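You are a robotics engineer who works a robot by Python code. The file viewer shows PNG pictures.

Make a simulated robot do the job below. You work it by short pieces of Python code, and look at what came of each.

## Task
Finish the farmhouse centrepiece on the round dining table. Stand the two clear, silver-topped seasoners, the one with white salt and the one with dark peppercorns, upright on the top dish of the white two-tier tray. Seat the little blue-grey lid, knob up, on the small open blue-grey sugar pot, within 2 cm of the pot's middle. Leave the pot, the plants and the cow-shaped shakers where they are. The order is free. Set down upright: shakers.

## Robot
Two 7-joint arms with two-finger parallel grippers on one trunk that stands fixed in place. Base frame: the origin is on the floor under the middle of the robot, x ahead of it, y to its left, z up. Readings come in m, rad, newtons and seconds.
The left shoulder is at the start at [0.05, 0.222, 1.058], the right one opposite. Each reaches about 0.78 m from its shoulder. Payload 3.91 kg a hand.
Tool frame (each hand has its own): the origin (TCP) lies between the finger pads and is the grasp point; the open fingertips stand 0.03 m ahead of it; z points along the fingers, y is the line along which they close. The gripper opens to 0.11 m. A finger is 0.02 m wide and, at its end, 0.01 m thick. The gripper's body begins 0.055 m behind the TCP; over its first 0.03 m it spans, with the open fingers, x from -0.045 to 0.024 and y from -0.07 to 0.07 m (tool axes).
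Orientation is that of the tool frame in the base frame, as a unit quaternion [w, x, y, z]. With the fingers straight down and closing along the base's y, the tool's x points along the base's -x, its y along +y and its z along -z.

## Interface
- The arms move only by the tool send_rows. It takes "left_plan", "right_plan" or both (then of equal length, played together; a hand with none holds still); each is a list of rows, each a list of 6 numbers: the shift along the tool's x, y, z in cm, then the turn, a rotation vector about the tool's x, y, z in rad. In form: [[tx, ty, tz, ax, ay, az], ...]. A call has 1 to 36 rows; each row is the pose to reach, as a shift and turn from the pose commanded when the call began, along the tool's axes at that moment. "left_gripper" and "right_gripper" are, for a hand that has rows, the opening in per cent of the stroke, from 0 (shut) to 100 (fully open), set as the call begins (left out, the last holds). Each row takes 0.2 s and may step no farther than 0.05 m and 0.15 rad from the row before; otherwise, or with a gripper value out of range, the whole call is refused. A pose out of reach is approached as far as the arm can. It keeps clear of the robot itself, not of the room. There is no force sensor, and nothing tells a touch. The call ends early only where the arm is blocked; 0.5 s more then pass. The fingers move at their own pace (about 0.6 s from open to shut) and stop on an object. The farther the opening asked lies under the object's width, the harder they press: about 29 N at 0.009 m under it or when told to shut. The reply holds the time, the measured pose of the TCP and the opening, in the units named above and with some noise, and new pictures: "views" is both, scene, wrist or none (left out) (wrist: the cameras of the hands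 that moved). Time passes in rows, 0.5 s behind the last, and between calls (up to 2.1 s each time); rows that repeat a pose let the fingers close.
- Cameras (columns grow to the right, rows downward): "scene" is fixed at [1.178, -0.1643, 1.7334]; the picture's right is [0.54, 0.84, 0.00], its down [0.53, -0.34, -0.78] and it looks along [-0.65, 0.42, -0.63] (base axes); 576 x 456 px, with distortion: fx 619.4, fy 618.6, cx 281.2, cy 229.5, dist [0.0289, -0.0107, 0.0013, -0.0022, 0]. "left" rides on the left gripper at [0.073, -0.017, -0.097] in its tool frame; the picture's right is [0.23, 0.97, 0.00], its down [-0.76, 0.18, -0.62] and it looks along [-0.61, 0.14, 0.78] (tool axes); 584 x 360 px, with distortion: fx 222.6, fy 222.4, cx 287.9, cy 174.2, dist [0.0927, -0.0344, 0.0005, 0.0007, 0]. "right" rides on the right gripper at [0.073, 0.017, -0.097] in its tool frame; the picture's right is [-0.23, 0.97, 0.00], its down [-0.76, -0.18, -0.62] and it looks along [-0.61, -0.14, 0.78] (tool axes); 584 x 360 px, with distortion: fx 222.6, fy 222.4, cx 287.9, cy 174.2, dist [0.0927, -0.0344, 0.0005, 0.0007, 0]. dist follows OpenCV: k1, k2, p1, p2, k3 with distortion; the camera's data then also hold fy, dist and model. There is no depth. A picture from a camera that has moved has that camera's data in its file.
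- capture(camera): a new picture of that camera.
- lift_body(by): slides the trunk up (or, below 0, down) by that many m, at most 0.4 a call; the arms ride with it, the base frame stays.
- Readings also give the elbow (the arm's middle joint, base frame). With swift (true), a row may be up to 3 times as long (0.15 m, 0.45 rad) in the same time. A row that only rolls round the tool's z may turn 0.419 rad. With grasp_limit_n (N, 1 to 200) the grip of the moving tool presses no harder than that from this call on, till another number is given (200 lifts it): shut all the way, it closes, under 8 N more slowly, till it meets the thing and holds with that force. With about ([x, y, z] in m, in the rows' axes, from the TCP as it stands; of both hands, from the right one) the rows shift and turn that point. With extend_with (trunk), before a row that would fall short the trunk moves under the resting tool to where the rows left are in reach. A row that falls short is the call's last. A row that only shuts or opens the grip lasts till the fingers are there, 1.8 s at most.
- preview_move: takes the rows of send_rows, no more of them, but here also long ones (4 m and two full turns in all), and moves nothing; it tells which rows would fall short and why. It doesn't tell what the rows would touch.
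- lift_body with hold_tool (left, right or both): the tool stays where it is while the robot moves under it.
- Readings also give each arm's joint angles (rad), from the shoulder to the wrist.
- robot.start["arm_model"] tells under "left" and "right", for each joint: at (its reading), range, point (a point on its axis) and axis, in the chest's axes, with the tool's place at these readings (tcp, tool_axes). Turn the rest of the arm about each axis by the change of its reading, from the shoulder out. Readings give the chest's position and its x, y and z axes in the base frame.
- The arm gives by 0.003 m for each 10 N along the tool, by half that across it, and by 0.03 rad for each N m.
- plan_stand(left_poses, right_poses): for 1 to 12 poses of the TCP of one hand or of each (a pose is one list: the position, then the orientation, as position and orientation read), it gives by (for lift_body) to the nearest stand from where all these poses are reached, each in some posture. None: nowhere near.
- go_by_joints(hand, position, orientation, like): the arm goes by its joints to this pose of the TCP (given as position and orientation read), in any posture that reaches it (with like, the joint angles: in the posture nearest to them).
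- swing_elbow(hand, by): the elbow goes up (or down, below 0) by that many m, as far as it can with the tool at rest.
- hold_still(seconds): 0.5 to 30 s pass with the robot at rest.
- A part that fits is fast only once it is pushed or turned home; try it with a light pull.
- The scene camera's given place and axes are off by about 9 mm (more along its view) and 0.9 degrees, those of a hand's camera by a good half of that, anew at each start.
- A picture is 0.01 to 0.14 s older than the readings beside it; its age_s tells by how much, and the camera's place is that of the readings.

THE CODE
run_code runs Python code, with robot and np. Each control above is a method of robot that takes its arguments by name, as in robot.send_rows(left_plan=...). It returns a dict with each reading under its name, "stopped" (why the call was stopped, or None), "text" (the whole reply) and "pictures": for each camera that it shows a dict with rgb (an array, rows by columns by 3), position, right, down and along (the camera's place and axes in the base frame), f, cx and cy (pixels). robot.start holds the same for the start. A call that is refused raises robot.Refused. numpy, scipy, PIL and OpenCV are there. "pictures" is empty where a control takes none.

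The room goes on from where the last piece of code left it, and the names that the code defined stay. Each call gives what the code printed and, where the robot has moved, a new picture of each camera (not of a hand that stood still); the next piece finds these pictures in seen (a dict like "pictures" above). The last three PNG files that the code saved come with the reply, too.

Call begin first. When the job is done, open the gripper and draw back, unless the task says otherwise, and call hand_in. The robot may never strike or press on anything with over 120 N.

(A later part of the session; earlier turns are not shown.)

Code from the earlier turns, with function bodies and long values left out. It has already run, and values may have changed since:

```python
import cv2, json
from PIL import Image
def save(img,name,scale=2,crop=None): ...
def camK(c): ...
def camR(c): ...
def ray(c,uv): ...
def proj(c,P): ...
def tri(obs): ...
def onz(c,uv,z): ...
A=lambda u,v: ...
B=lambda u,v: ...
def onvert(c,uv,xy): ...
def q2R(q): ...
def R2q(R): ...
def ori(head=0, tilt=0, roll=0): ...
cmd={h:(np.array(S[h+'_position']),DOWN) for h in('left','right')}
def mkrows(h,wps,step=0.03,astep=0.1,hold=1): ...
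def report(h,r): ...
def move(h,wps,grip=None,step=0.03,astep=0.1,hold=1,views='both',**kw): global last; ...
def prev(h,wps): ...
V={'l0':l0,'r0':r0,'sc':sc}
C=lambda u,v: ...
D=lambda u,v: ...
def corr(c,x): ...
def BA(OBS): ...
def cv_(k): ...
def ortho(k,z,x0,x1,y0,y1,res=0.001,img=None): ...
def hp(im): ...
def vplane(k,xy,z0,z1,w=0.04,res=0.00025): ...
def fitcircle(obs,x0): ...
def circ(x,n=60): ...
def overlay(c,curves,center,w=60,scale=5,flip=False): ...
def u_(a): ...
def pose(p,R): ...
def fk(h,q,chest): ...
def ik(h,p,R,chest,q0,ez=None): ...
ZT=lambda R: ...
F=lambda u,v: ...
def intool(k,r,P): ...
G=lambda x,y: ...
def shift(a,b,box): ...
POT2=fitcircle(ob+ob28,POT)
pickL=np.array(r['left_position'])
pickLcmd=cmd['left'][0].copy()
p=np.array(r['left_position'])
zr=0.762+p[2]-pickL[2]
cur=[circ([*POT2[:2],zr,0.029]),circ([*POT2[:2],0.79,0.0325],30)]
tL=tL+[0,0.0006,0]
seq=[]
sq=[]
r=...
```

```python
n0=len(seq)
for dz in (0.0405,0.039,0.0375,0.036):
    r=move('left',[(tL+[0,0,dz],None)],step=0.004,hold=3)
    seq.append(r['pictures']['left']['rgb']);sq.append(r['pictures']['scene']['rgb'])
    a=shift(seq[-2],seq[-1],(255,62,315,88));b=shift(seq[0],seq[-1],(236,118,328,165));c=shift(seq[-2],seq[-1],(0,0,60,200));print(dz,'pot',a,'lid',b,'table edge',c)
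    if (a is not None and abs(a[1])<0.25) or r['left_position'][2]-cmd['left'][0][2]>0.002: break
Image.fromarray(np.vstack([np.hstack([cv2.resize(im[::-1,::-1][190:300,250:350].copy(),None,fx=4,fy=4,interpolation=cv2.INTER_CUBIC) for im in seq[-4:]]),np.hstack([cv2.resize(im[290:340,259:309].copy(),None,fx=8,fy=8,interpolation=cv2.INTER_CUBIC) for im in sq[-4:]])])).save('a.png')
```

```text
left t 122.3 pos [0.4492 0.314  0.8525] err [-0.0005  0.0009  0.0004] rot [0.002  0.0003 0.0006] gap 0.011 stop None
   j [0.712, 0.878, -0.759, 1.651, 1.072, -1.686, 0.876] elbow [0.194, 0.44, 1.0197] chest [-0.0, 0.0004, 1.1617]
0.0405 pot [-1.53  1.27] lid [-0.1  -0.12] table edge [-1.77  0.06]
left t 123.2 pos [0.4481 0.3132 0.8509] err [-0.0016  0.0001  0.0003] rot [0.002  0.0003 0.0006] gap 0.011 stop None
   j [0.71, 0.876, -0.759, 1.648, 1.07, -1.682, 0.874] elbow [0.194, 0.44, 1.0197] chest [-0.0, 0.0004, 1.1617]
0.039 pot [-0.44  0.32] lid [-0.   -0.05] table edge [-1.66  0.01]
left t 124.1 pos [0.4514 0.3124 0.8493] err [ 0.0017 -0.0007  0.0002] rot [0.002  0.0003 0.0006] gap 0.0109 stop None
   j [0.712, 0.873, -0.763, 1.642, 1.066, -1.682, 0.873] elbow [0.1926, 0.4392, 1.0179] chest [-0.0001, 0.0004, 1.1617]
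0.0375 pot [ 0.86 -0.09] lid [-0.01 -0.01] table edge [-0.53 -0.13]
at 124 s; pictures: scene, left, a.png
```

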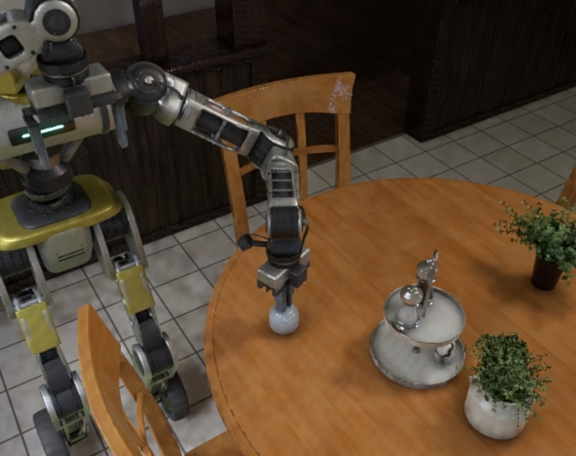

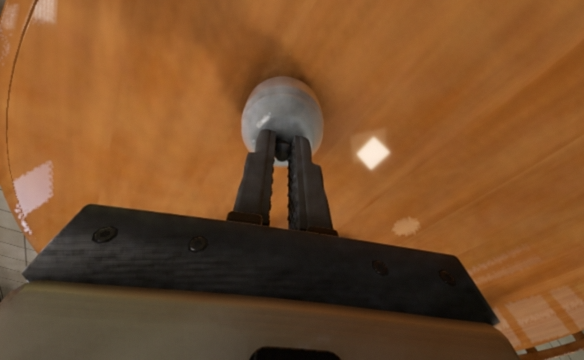

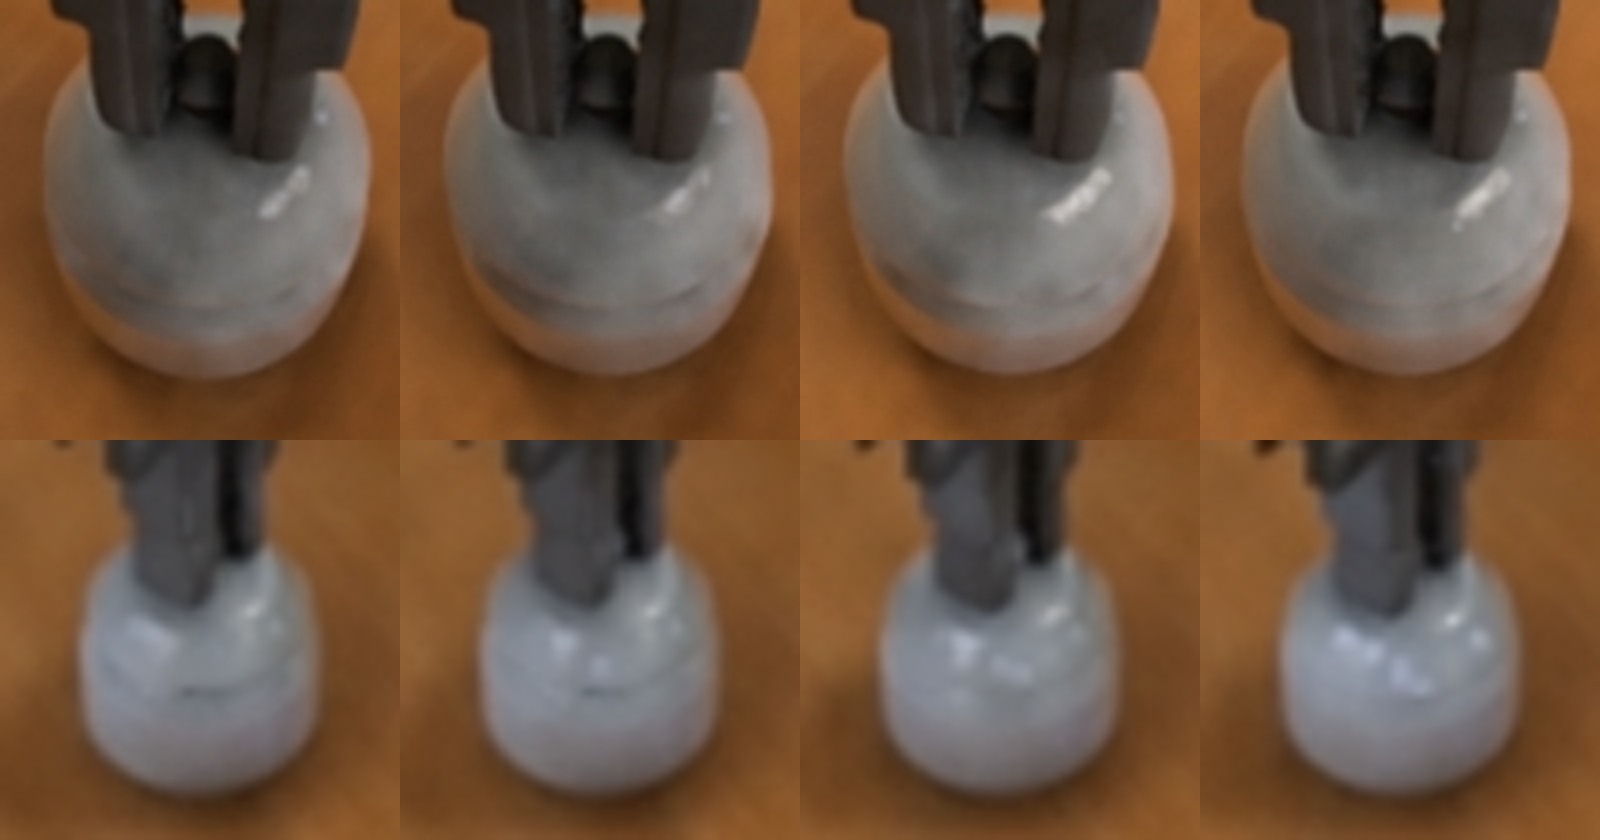

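```python
for dz in (0.0362,0.035,0.0338):
    r=move('left',[(tL+[0,0,dz],None)],step=0.004,hold=3)
    seq.append(r['pictures']['left']['rgb']);sq.append(r['pictures']['scene']['rgb'])
    a=shift(seq[-2],seq[-1],(255,62,315,88));b=shift(seq[0],seq[-1],(236,118,328,165));c=shift(seq[-2],seq[-1],(0,0,60,200));print(dz,'pot',a,'lid',b,'table edge',c, 'fkz',fk('left',r['left_joint angles'],np.array(r['chest position']))[0])
    if r['left_position'][2]-cmd['left'][0][2]>0.0017: break
Image.fromarray(np.vstack([np.hstack([cv2.resize(im[::-1,::-1][190:300,250:350].copy(),None,fx=4,fy=4,interpolation=cv2.INTER_CUBIC) for im in seq[-4:]]),np.hstack([cv2.resize(im[290:340,259:309].copy(),None,fx=8,fy=8,interpolation=cv2.INTER_CUBIC) for im in sq[-4:]])])).save('a.png')
```

```text
left t 125.0 pos [0.4513 0.3124 0.8493] err [ 0.0016 -0.0007  0.0015] rot [0.002  0.0003 0.0006] gap 0.0109 stop None
   j [0.712, 0.873, -0.761, 1.642, 1.066, -1.681, 0.873] elbow [0.1926, 0.4392, 1.0179] chest [-0.0003, 0.0002, 1.1617]
0.0362 pot [ 0.11 -0.01] lid [ 0.03 -0.03] table edge [ 0.2  -0.06] fkz [0.45   0.3137 0.8498]
left t 125.9 pos [0.4514 0.3124 0.8493] err [ 0.0017 -0.0007  0.0027] rot [0.002  0.0003 0.0006] gap 0.0109 stop None
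   j [0.712, 0.871, -0.761, 1.641, 1.066, -1.681, 0.873] elbow [0.1926, 0.4392, 1.0179] chest [-0.0005, 0.0001, 1.1617]
0.035 pot [-0.58 -0.  ] lid [0.14 0.05] table edge [ 0.03 -0.1 ] fkz [0.45   0.3129 0.8495]
at 126 s; pictures: scene, a.png
```

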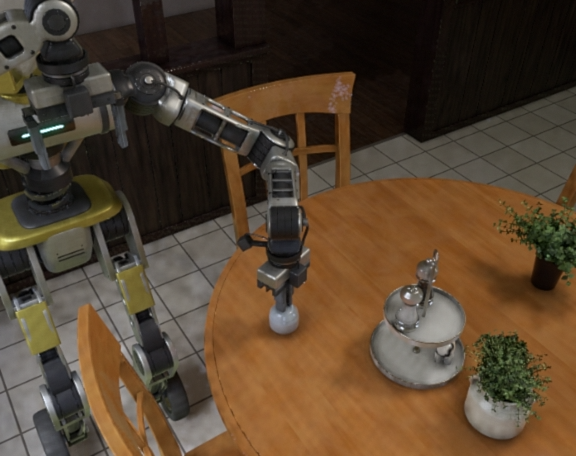

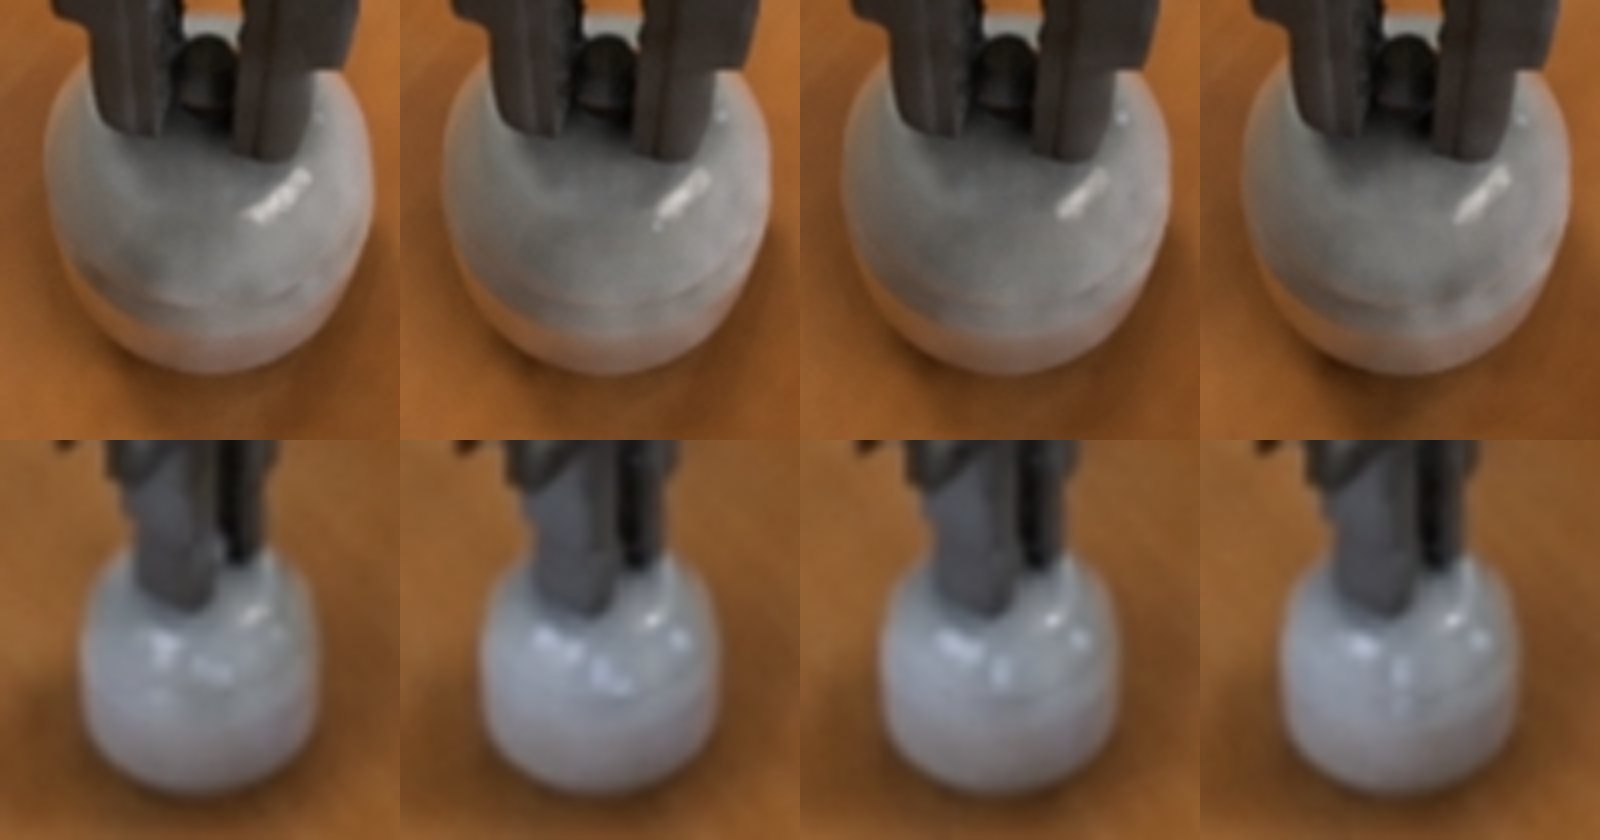

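```python
r=move('left',[(tL+[0,0,0.0373],None)],hold=1,views=None)
r=move('left',[(cmd['left'][0],None)],grip=35,hold=4)
r=move('left',[(cmd['left'][0]+[0,0,0.045],None)],step=0.012,hold=2)
V['l33']=r['pictures']['left']
r=move('left',[(np.r_[POT2[:2],0.90]-0.03*u_(20),ori(20,20)),(np.r_[POT2[:2],0.865]-0.06*u_(20),ori(20,40))],grip=80,step=0.02,hold=3)
V['l34']=r['pictures']['left'];V['s34']=r['pictures']['scene']
Image.fromarray(np.hstack([vplane(k,POT2[:2],0.73,0.85,w=0.045,res=0.0002) for k in('l34','l33','s34')])).save('a.png')
save(V['l34']['rgb'][::-1,::-1],'b.png',2)
```

```text
left t 126.4 pos [0.4514 0.3124 0.8493] err [ 0.0017 -0.0007  0.0004] rot [0.002  0.0003 0.0006] gap 0.0109 stop None
   j [0.712, 0.873, -0.761, 1.642, 1.066, -1.682, 0.873] elbow [0.1926, 0.4392, 1.0179] chest [-0.0001, 0.0004, 1.1616]
left t 127.8 pos [0.4497 0.313  0.8489] err [-0.     -0.0001  0.    ] rot [0.002  0.0003 0.0006] gap 0.0385 stop None
   j [0.71, 0.873, -0.761, 1.642, 1.065, -1.679, 0.873] elbow [0.1926, 0.4392, 1.0179] chest [-0.0, 0.0004, 1.1617]
left t 129.1 pos [0.4505 0.313  0.8948] err [ 0.0008 -0.0001  0.0009] rot [0.002  0.0003 0.0006] gap 0.0385 stop None
   j [0.785, 0.902, -0.744, 1.7, 1.131, -1.773, 0.906] elbow [0.1985, 0.4471, 1.0356] chest [0.0011, -0.0002, 1.1636]
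left t 131.4 pos [0.3951 0.2915 0.865 ] err [ 0.0013 -0.0007  0.    ] rot [-0.0026  0.0034  0.0031] gap 0.0884 stop None
   j [0.351, 1.115, -0.852, 2.293, 0.267, -1.407, 1.424] elbow [0.1112, 0.4828, 1.0337] chest [0.001, -0.0002, 1.1636]
at 131 s; pictures: scene, left, a.png, b.png
```

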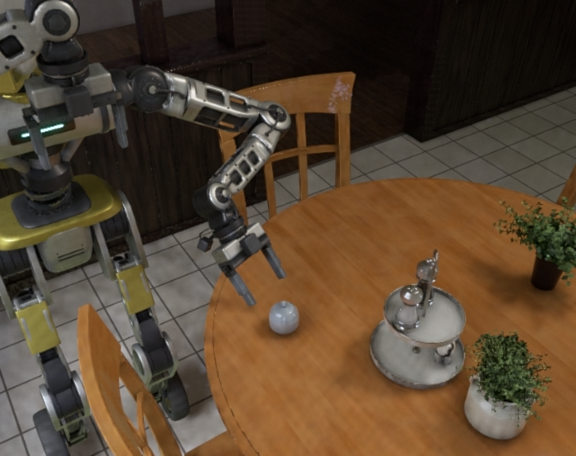

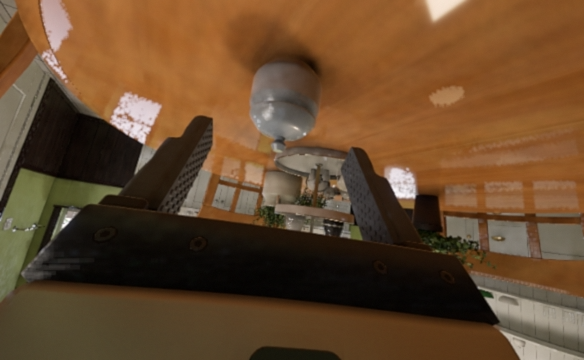

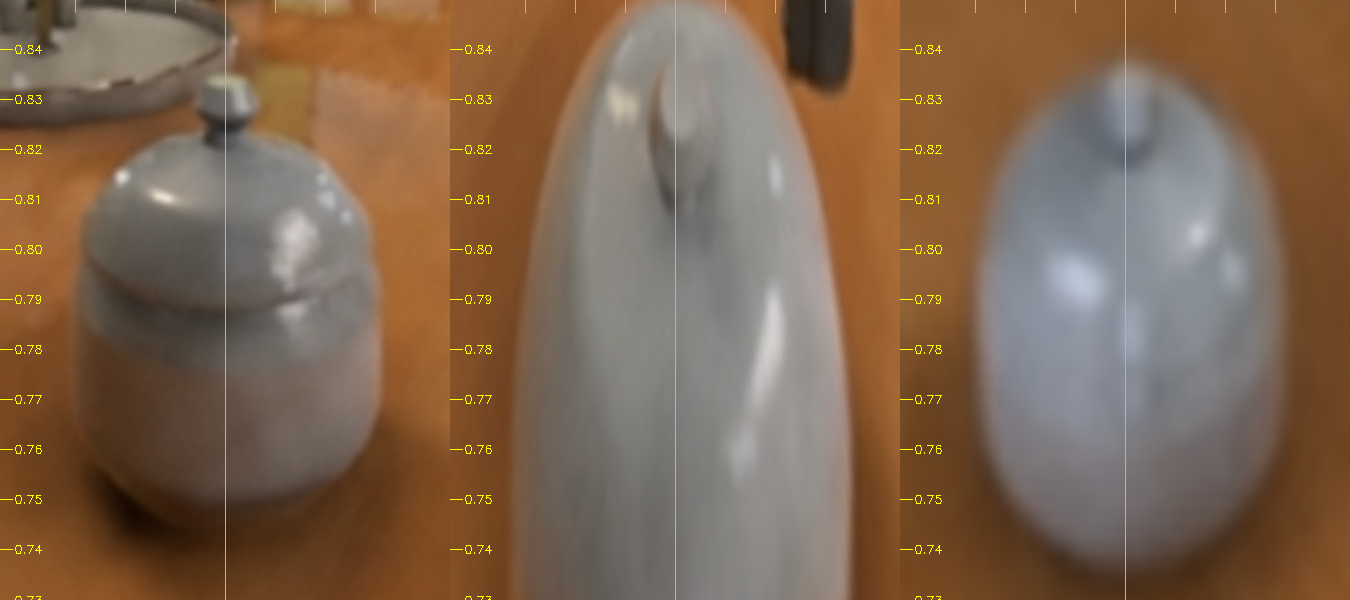

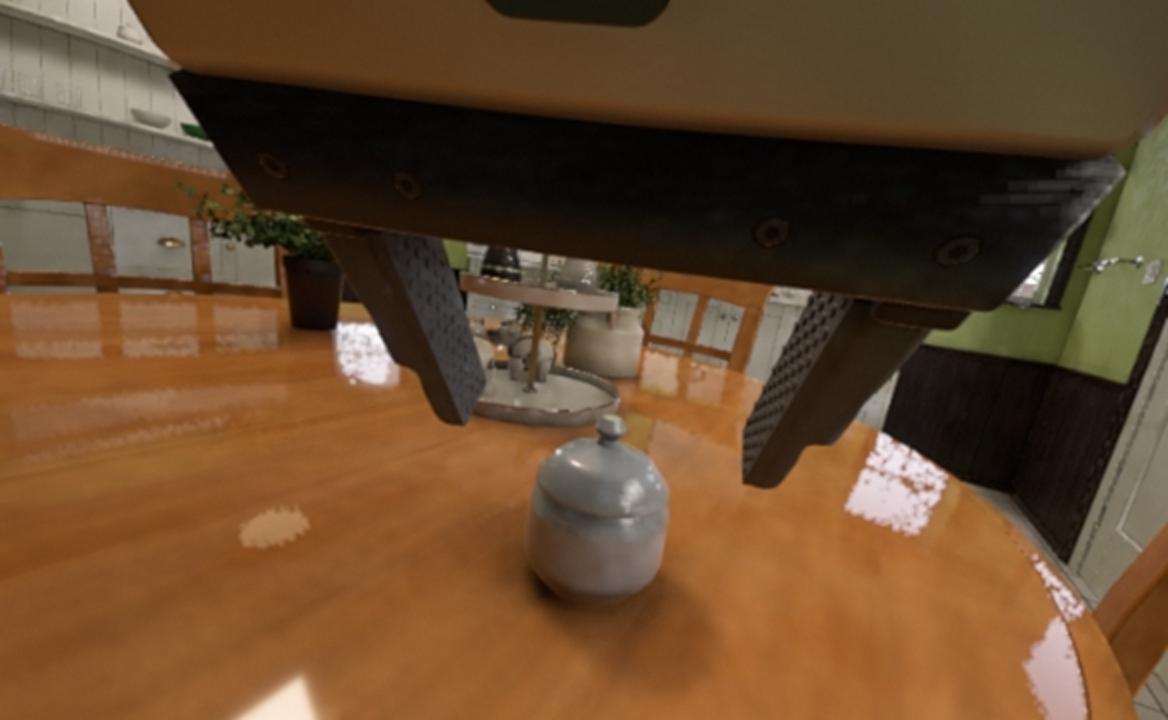

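```python
r=move('left',[((0.40,0.33,0.97),ori(20,35)),((0.41,0.40,1.03),ori(15,30))],grip=100,step=0.025,hold=3)
r=robot.hold_still(seconds=2)
V['lf']=robot.capture(camera='left')['pictures']['left'];V['sf']=robot.capture(camera='scene')['pictures']['scene']
save(np.hstack([V[k]['rgb'][190:456,250:576] for k in('sc','sf')]),'a.png',2.6)
save(V['lf']['rgb'][::-1,::-1],'b.png',2)
for n,b in [('tray',(365,335,440,392)),('cow',(432,345,456,366)),('plant1',(465,335,555,440)),('plant2',(500,200,576,292)),('pot',(265,322,303,340))]:print(n,shift(V['sc']['rgb'],V['sf']['rgb'],b))
```

```text
left t 133.9 pos [0.4115 0.4003 1.0289] err [ 0.0015  0.0003 -0.0011] rot [ 0.0006 -0.0049  0.0019] gap 0.1098 stop None
   j [0.599, 1.566, -0.478, 2.162, 1.23, -1.33, 0.89] elbow [0.0709, 0.5165, 1.1635] chest [0.0011, -0.0002, 1.1636]
tray [0.1 0. ]
cow [0.02 0.08]
plant1 [-0.   -0.01]
plant2 [-0.03  0.  ]
pot [-0.61 -0.64]
at 136 s; pictures: scene, left, a.png, b.png
```

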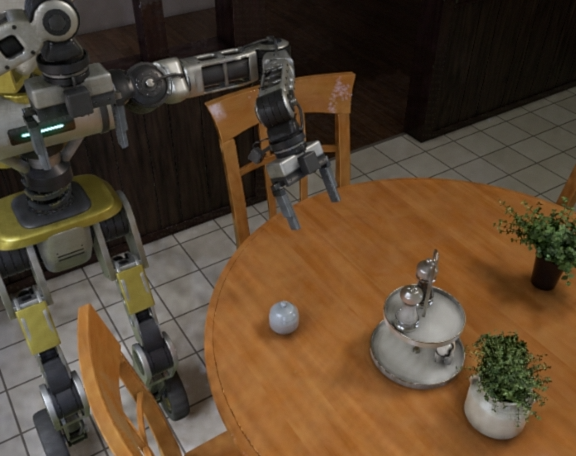

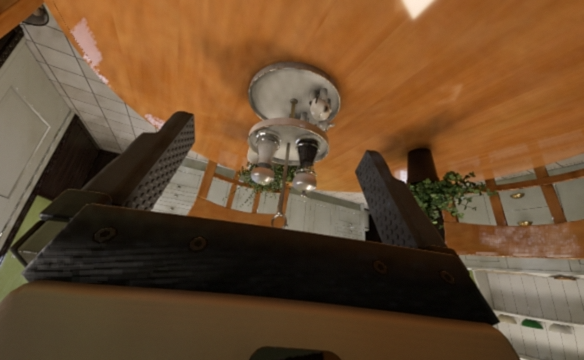

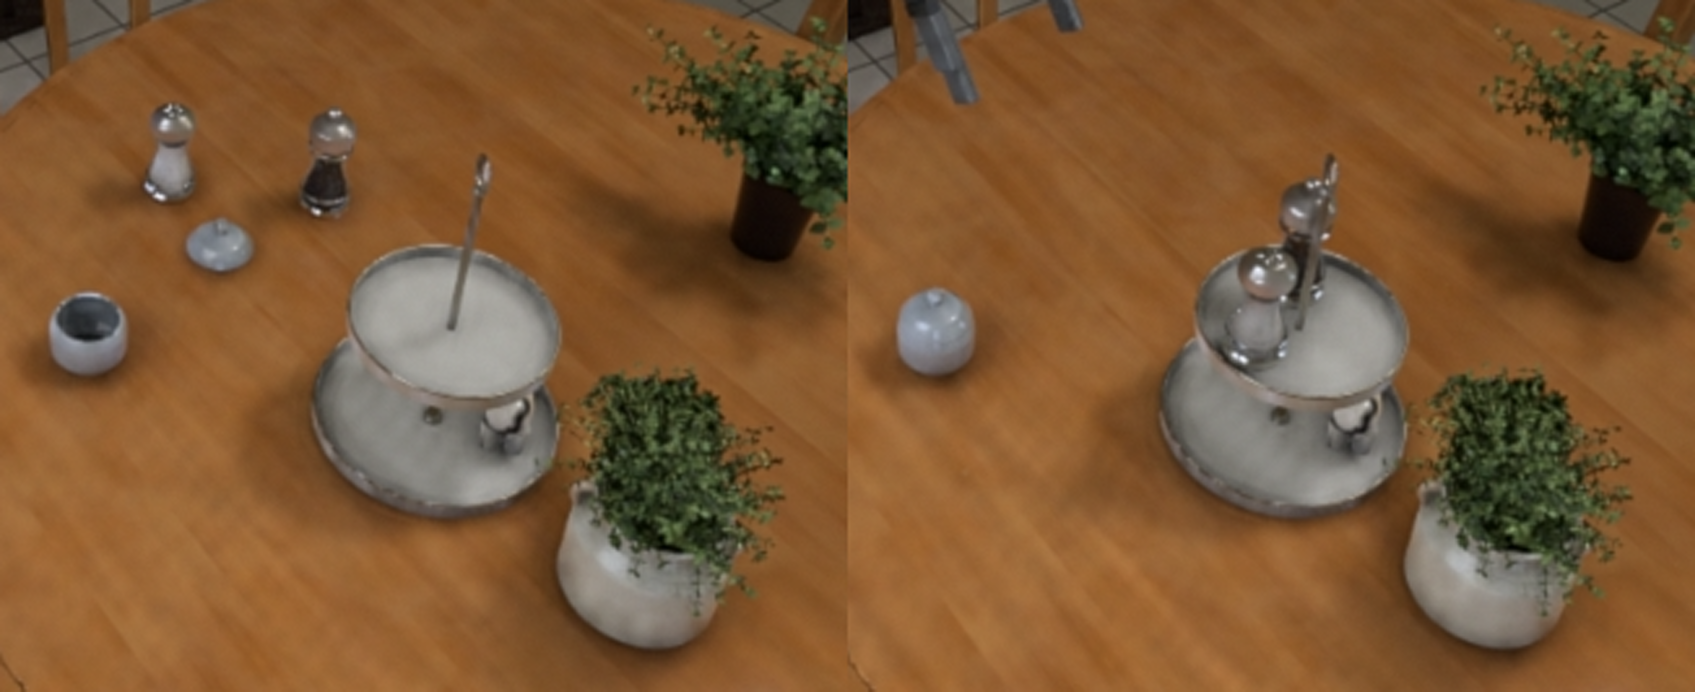

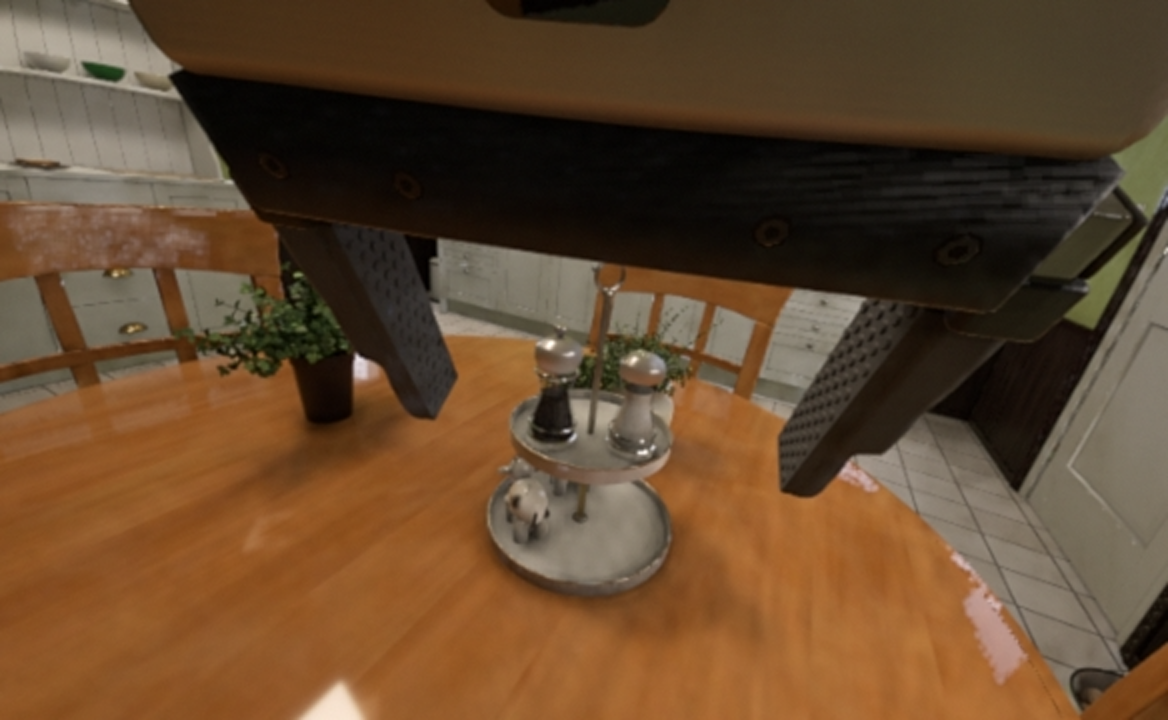

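Request:
hand_in()

```text
Handed in.
```

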